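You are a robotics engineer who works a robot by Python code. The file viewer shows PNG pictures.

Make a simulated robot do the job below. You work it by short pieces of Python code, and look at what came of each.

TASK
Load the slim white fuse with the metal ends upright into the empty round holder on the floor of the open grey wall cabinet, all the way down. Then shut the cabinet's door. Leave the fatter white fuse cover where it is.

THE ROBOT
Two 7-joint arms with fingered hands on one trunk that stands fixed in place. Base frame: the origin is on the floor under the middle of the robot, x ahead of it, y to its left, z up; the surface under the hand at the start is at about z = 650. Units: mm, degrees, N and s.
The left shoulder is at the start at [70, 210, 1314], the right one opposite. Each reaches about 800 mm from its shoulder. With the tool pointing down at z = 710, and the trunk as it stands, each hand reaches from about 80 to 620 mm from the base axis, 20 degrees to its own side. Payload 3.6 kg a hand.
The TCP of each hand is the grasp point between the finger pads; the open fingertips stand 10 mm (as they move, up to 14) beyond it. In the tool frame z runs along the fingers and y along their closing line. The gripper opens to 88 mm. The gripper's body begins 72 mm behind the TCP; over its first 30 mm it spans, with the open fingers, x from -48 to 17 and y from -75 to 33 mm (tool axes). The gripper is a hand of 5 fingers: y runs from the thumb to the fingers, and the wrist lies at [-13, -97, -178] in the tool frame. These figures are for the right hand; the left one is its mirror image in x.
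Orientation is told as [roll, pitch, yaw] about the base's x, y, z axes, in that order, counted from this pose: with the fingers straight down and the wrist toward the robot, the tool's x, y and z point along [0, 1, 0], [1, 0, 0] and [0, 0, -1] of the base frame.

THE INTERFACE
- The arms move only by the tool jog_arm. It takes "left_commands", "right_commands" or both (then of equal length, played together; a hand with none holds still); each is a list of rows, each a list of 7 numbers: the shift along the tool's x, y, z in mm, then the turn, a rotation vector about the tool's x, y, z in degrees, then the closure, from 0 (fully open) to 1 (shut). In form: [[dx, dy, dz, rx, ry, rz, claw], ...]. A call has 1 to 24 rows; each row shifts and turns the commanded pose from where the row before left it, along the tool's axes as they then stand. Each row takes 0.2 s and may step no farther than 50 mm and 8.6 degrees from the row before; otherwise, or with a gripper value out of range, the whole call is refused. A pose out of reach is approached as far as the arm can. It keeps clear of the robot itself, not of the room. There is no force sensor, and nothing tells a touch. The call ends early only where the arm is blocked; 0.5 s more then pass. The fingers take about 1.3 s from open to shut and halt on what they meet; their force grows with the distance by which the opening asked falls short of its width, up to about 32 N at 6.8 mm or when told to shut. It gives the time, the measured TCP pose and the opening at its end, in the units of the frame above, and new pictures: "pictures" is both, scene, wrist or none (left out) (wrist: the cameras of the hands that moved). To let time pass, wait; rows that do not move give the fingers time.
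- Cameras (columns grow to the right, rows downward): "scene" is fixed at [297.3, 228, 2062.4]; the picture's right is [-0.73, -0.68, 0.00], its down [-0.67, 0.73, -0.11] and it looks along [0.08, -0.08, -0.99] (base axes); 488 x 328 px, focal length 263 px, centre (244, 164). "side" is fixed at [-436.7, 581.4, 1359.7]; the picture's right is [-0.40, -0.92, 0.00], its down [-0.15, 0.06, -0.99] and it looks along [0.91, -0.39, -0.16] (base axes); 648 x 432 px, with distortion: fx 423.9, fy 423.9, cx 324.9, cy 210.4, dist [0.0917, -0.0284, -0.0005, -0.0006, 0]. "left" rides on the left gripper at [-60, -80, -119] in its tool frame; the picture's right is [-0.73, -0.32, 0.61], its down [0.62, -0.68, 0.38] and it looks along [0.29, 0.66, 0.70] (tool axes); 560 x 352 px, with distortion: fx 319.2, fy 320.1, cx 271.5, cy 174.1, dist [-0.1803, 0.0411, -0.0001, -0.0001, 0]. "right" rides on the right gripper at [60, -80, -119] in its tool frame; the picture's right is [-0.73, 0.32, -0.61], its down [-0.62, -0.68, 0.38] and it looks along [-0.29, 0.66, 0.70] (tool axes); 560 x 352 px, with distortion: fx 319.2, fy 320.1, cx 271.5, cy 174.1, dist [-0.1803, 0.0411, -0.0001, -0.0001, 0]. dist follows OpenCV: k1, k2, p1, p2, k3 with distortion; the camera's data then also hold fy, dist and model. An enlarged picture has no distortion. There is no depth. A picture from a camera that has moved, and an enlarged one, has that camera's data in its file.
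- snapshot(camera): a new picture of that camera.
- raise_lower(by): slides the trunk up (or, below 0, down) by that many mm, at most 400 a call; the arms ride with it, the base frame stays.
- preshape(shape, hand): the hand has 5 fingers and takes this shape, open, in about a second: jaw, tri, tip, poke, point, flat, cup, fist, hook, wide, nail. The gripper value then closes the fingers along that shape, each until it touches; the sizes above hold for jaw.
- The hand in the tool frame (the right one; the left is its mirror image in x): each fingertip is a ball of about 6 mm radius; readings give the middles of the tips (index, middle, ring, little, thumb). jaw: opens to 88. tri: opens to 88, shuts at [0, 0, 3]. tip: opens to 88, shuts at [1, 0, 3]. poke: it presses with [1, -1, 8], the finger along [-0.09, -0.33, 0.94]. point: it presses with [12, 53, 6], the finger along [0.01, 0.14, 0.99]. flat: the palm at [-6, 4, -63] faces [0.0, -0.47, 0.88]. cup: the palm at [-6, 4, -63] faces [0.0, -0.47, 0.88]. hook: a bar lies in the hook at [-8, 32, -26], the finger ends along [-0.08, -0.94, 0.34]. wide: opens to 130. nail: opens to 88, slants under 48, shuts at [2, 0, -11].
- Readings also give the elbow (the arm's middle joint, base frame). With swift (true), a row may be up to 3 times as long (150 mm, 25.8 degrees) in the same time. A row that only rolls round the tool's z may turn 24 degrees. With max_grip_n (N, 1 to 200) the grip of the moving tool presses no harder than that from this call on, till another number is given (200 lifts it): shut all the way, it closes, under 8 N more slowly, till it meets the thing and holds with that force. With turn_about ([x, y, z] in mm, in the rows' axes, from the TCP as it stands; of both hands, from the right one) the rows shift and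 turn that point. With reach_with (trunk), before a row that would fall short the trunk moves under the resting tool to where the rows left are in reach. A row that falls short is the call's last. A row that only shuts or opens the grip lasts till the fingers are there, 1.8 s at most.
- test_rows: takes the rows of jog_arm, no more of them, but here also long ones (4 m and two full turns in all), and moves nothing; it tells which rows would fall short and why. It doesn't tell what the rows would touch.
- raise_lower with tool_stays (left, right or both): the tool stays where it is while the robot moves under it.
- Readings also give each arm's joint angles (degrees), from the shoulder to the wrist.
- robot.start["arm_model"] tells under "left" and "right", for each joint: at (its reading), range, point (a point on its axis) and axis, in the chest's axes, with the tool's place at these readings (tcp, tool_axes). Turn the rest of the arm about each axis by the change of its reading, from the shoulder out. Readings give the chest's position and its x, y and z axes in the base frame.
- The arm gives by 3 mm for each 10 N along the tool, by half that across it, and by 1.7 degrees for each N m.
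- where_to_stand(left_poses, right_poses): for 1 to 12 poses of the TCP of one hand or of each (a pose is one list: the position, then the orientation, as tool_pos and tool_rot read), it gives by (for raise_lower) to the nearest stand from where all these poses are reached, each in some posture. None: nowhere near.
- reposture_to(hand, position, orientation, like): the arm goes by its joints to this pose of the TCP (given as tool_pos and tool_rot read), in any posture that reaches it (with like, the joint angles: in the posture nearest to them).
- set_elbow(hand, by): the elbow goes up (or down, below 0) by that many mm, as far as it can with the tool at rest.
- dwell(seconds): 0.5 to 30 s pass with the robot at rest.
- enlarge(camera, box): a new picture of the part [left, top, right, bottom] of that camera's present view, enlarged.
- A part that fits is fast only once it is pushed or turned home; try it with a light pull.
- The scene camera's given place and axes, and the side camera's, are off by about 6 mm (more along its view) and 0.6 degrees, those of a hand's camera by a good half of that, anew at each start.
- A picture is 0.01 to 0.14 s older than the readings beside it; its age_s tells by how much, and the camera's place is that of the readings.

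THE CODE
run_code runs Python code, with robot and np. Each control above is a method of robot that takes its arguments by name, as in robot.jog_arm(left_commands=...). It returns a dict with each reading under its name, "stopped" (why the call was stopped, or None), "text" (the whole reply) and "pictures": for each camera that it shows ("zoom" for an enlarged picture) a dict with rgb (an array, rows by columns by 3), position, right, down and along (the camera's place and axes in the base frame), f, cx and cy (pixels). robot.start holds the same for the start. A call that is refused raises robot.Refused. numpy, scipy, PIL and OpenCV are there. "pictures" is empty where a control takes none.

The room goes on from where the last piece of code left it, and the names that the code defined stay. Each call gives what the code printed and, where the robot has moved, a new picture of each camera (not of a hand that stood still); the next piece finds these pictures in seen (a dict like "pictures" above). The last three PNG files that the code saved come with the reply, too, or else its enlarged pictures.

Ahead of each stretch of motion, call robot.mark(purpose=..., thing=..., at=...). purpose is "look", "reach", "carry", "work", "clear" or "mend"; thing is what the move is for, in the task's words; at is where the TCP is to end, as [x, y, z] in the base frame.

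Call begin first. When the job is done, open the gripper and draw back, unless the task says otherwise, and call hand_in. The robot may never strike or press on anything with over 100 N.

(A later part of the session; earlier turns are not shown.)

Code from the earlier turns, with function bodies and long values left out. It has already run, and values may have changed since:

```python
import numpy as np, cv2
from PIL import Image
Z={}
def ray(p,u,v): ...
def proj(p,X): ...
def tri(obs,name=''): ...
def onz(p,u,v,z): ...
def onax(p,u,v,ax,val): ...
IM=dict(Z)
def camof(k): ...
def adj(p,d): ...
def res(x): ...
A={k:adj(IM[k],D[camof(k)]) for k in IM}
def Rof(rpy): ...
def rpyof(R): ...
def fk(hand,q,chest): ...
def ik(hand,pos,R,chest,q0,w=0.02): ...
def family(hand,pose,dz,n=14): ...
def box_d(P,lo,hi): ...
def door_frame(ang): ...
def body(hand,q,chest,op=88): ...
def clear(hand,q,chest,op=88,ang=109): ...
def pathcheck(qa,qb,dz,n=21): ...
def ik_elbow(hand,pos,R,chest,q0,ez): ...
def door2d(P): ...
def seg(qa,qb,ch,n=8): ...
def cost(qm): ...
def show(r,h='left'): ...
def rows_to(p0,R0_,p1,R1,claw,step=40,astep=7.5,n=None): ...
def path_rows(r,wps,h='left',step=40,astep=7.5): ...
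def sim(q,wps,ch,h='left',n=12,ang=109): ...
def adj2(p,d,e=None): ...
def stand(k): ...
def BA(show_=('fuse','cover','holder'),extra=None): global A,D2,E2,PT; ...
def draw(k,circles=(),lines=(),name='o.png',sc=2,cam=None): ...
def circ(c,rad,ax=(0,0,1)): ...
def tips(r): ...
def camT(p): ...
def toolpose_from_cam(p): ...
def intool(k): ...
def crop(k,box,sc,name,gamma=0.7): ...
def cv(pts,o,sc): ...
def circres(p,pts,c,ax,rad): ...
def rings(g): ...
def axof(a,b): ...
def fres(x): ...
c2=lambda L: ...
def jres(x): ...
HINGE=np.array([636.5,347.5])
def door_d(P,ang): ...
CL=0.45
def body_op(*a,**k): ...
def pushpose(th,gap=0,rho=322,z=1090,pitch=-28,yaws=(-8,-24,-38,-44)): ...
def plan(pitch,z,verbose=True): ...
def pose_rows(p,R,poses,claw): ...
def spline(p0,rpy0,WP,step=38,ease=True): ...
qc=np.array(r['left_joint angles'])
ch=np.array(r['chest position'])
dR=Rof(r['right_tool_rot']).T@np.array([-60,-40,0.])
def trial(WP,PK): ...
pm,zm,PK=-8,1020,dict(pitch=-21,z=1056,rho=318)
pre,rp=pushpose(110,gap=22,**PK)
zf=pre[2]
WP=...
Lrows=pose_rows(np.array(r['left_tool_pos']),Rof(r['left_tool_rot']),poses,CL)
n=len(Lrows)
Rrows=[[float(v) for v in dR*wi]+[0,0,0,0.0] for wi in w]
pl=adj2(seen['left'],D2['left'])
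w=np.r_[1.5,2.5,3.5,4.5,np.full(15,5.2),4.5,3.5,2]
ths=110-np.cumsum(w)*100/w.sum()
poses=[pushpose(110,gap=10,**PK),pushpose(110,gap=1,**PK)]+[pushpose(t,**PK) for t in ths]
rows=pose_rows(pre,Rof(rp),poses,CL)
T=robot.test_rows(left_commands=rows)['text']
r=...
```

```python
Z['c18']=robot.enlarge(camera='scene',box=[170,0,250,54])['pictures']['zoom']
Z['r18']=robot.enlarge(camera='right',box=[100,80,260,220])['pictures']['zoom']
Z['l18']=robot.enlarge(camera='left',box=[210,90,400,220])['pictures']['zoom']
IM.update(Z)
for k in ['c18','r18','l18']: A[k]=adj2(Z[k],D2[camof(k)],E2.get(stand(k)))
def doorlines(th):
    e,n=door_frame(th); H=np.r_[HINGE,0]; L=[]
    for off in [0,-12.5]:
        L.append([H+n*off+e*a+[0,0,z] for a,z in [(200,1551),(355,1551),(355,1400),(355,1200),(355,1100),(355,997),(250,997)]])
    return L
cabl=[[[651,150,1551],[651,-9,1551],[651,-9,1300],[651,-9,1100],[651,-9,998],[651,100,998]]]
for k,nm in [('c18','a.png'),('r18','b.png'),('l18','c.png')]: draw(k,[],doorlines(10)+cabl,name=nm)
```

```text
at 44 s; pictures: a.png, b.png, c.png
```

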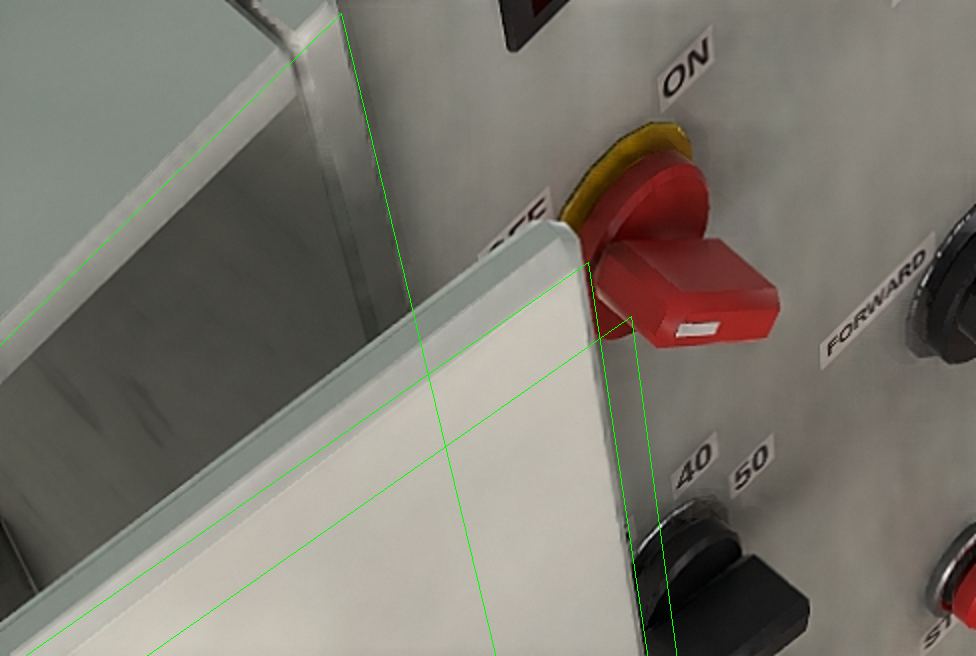

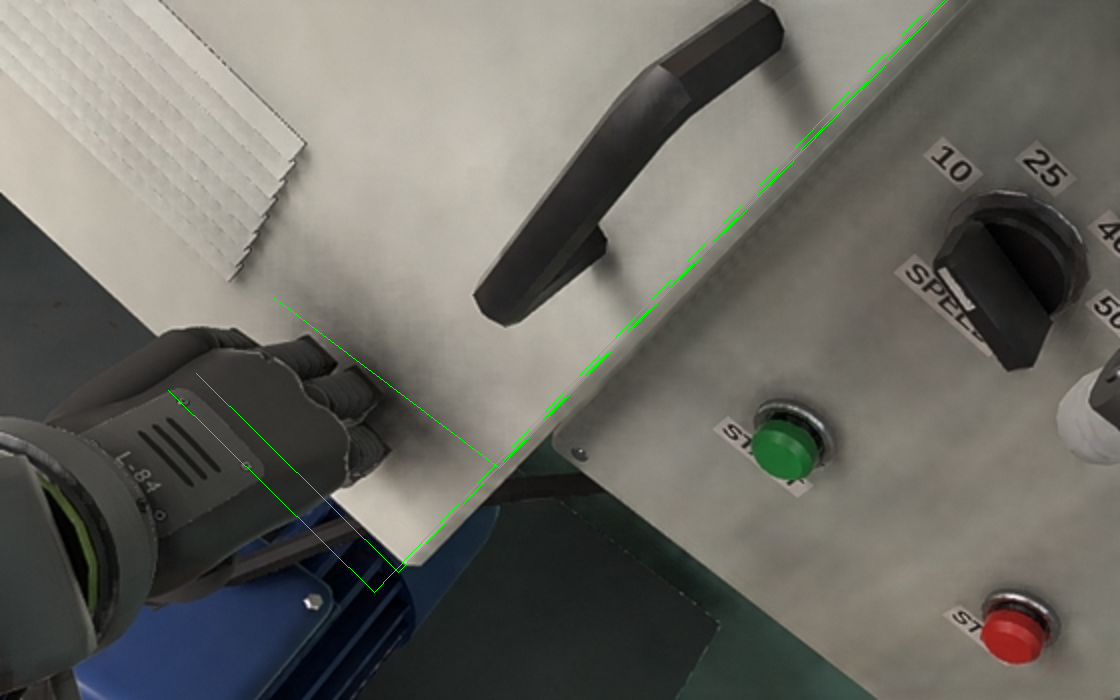

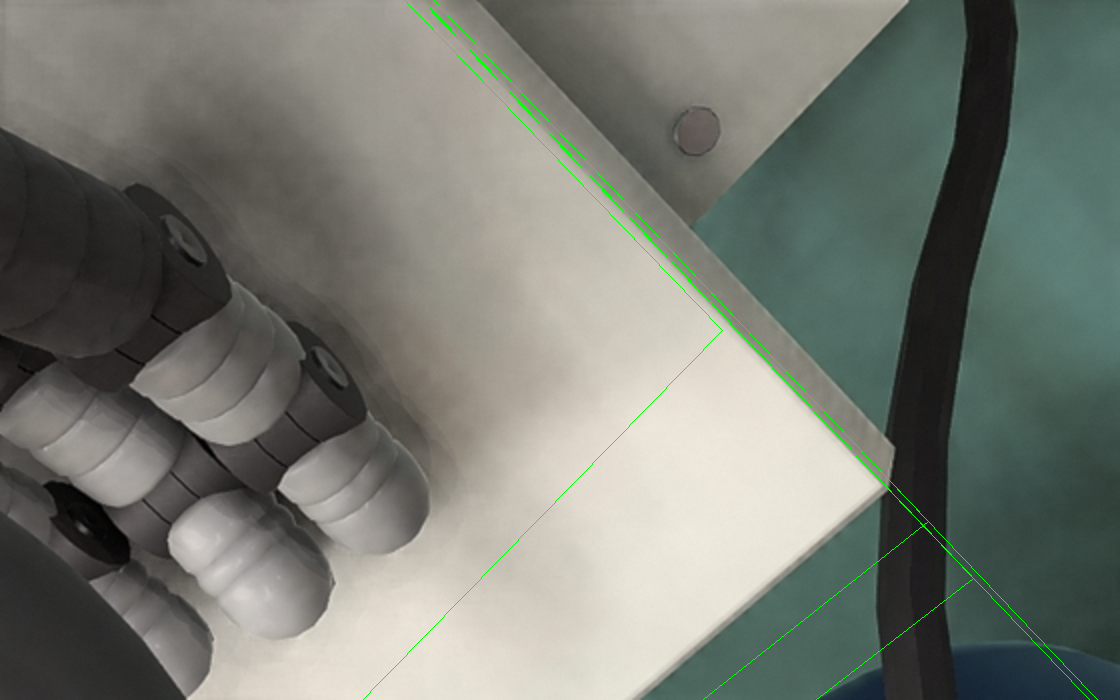

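```python
print('door top outer',onz(A['c18'],291,120,1547).round(1),'inner',onz(A['c18'],265,110,1549).round(1),'cab front',onz(A['c18'],168,12,1547).round(1), 'bottom corner',onz(A['l18'],443,243,999).round(1))
last=poses[-1]
poses=[pushpose(t,**PK) for t in [8,5.5,3.3,1.6,0.5]]+[pushpose(0,gap=-1,**PK),pushpose(0,gap=-3,**PK)]
rows=pose_rows(last[0],Rof(last[1]),poses,CL)+[[0,0,0,0,0,0,CL]]
r=robot.jog_arm(left_commands=rows,pictures='none'); show(r); print(poses[-1],r['left_fingertips'])
Z['c19']=robot.enlarge(camera='scene',box=[170,0,250,54])['pictures']['zoom']
Z['r19']=robot.enlarge(camera='right',box=[100,80,260,220])['pictures']['zoom']
Z['l19']=robot.enlarge(camera='left',box=[210,90,400,220])['pictures']['zoom']
IM.update(Z)
for k in ['c19','r19','l19']: A[k]=adj2(Z[k],D2[camof(k)],E2.get(stand(k)))
for k,nm in [('c19','a.png'),('r19','b.png'),('l19','c.png')]: draw(k,[],doorlines(0)[:1],name=nm)
```

```text
door top outer [ 592.9   -8.4 1547. ] inner [ 601.    -4.1 1549. ] cab front [ 652.8   -8.6 1547. ] bottom corner [594.7  -4.4 999. ]
None t 46.2 [595.9, 37.6, 1049.7] [-0.1, -21.5, -8.1] w 47.6 q [26.5, 12.8, -41.8, 92.9, -8.2, -56.5, 41.6] elbow [225.8, 258.1, 1131.1] chest [-1.3, -0.7, 1393.7]
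(array([ 601.72466789,   38.79782352, 1047.98556131]), (0, -21, -8.0)) [[-5.0, 29.3, 3.7], [8.9, 26.3, 3.4], [22.9, 27.6, -0.2], [35.3, 31.7, -9.5], [0.1, -30.7, 2.9]]
at 46 s; pictures: scene, right, left, side, a.png, b.png, c.png
```

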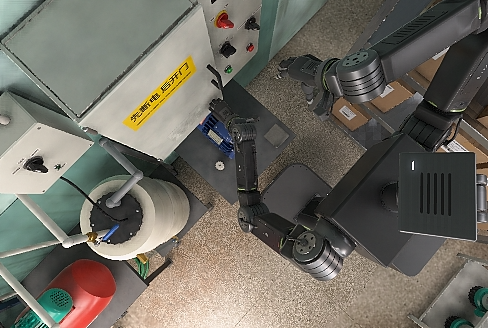

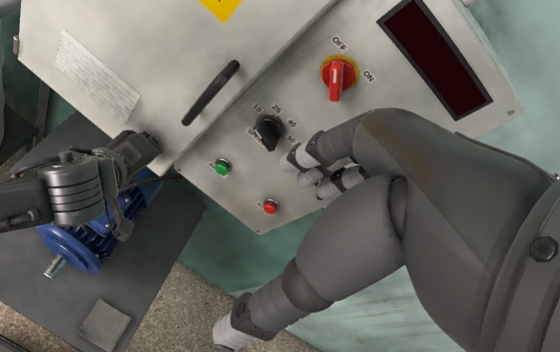

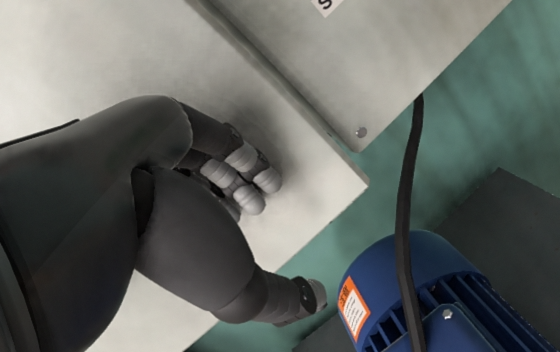

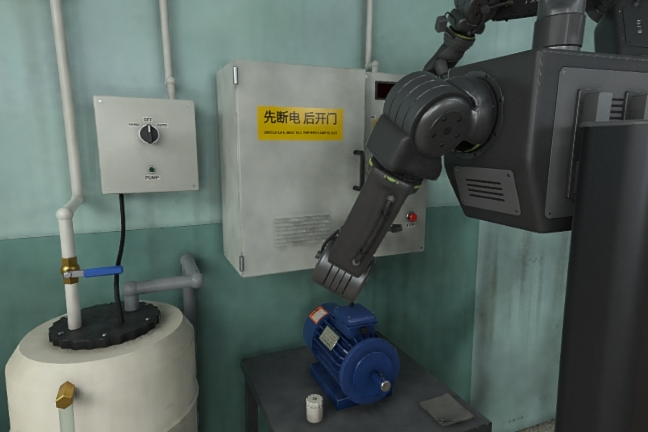

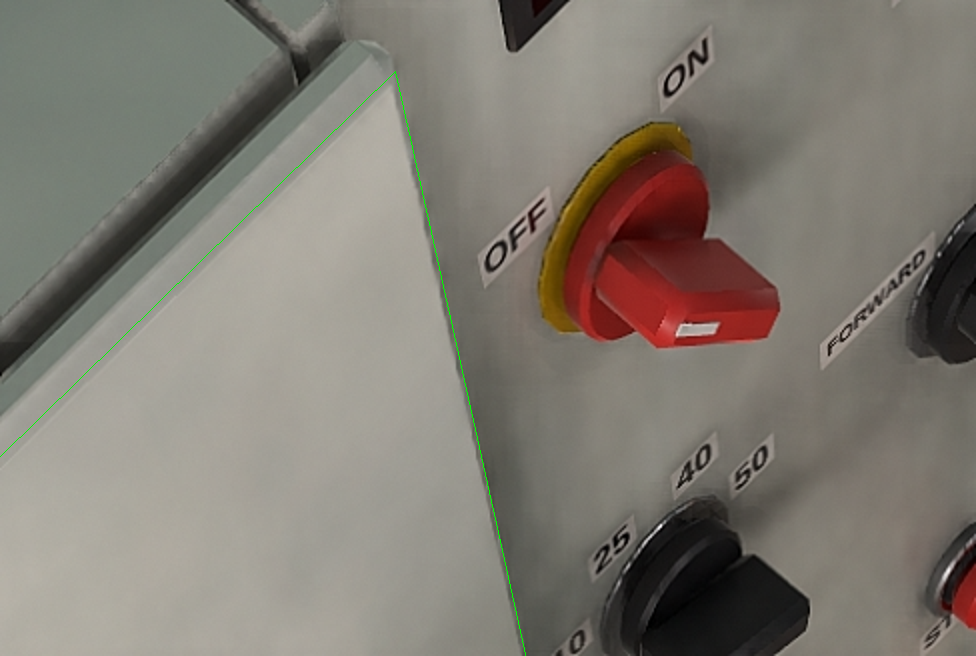

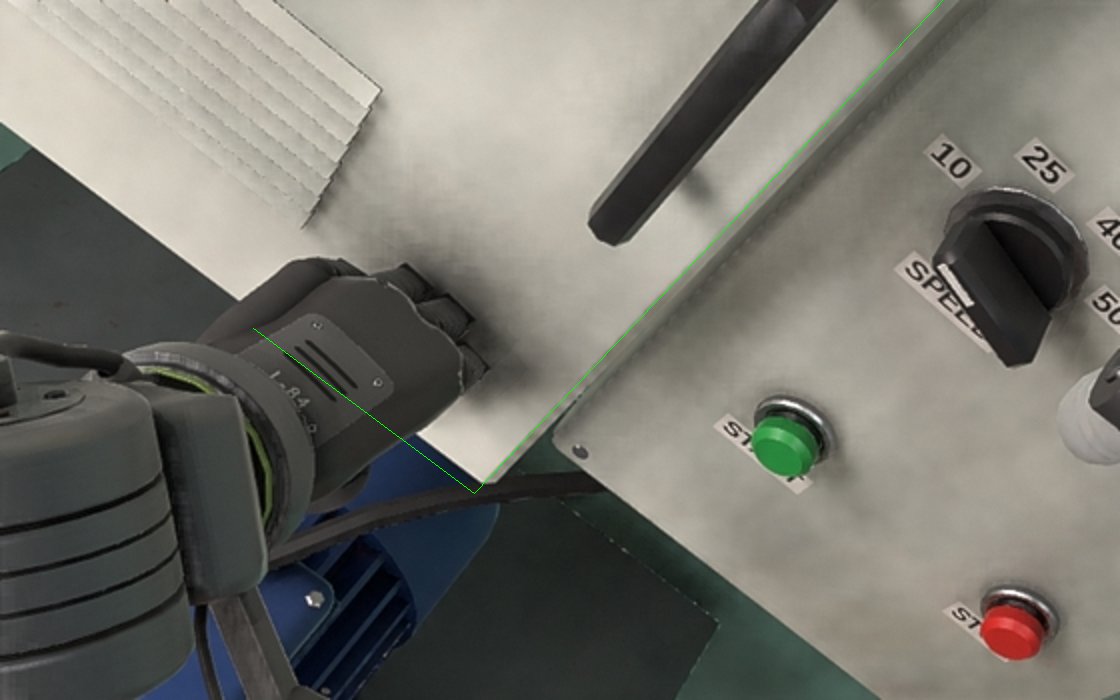

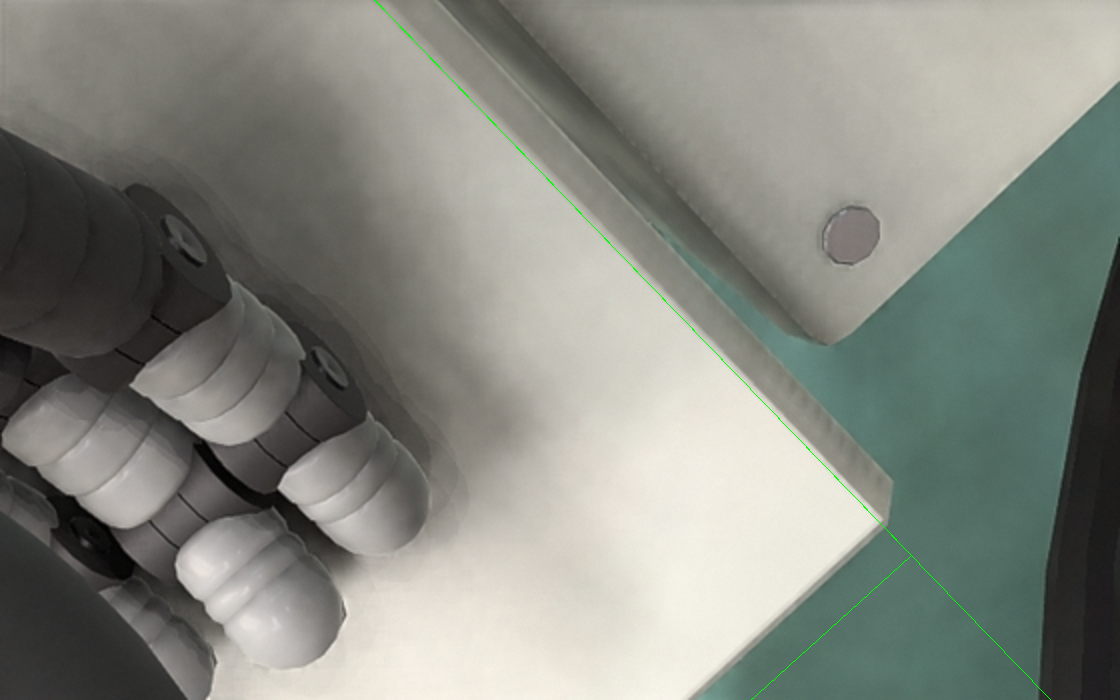

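```python
p0,rp0=poses[-1]; R=Rof(rp0)
robot.mark(purpose='clear',thing="cabinet's door",at=[480,66,1055])
steps=[(-10,1,0,CL),(-20,3,1,CL),(-30,7,2,.3),(-32,8,2,.15),(-20,6,1,0.0),(-10,3,1,0.0)]
rows=[[float(v) for v in R.T@np.array(s[:3],float)]+[0,0,0,s[3]] for s in steps]
r=robot.jog_arm(left_commands=rows,pictures='none'); show(r)
Z['c20']=robot.enlarge(camera='scene',box=[170,0,250,54])['pictures']['zoom']
Z['c21']=robot.enlarge(camera='scene',box=[60,0,260,180])['pictures']['zoom']
Z['s20']=robot.enlarge(camera='side',box=[270,345,366,432])['pictures']['zoom']
```

```text
None t 48.0 [477.0, 66.8, 1055.0] [-0.3, -20.9, -8.1] w 80.5 q [9.2, 23.1, -41.8, 120.9, -13.9, -66.2, 44.1] elbow [136.9, 313.3, 1108.3] chest [2.8, 0.2, 1394.4]
at 48 s; pictures: scene, right, left, side, 116_zoom.png, 117_zoom.png, 118_zoom.png
```

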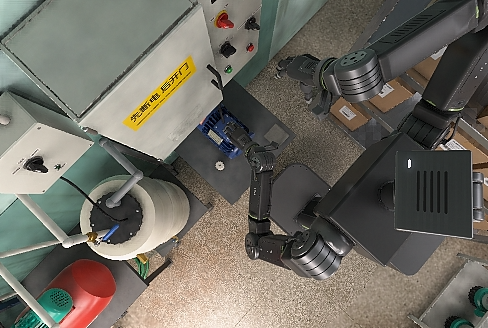

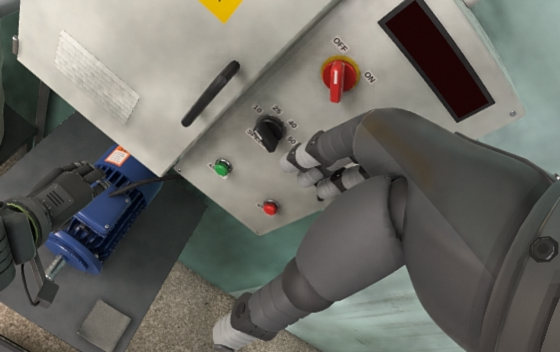

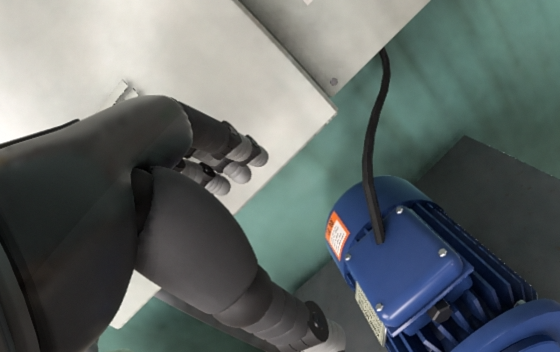

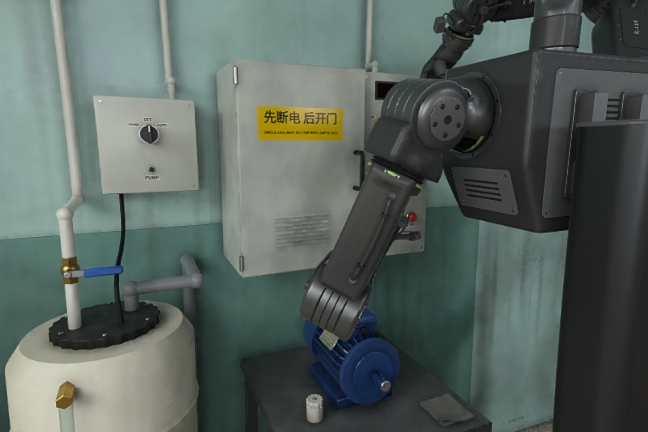

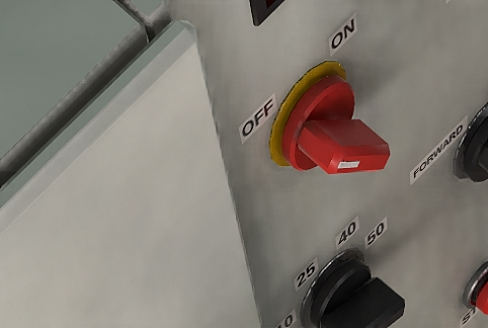

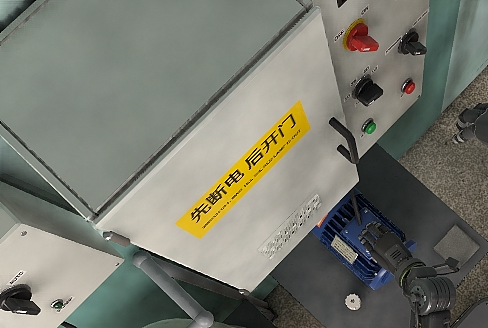

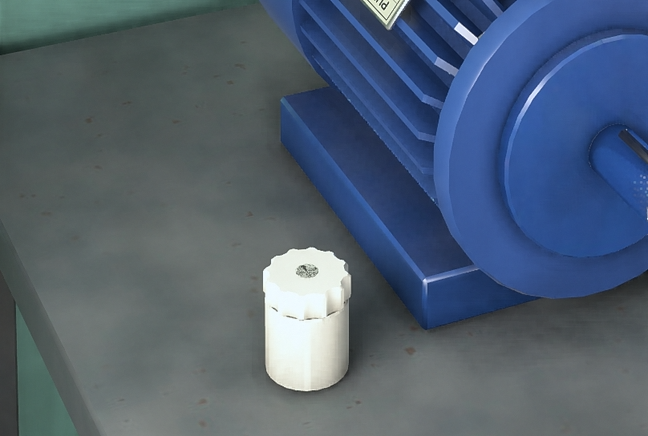

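```python
r=robot.dwell(seconds=1.5); show(r)
Z['c22']=robot.enlarge(camera='scene',box=[170,0,250,54])['pictures']['zoom']
Image.fromarray(np.concatenate([Z[k]['rgb'][0:160,60:260] for k in ['c19','c20','c22']],1)).resize((1200,320),Image.BICUBIC).save('a.png')
```

```text
None t 51.7 [476.8, 67.0, 1055.2] [-0.3, -20.9, -8.1] w 80.5 q [9.2, 23.1, -41.7, 121.0, -13.8, -66.4, 44.0] elbow [136.9, 313.3, 1108.3] chest [3.1, 0.2, 1394.4]
at 52 s; pictures: scene, side, a.png
```

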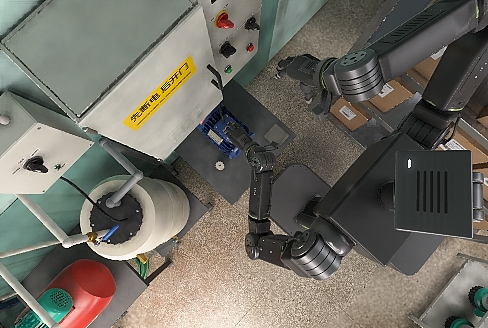

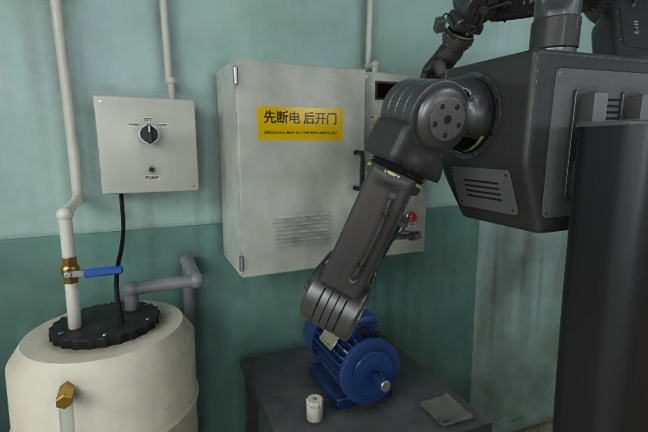

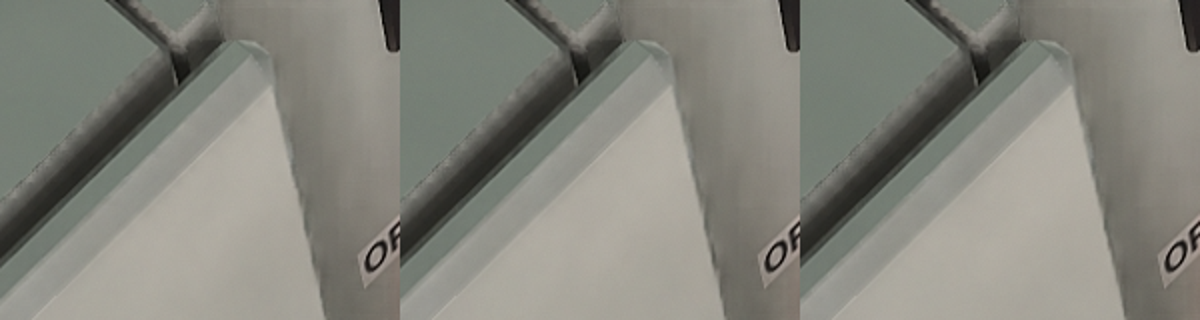

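Request:
hand_in()

```text
Handed in.
```

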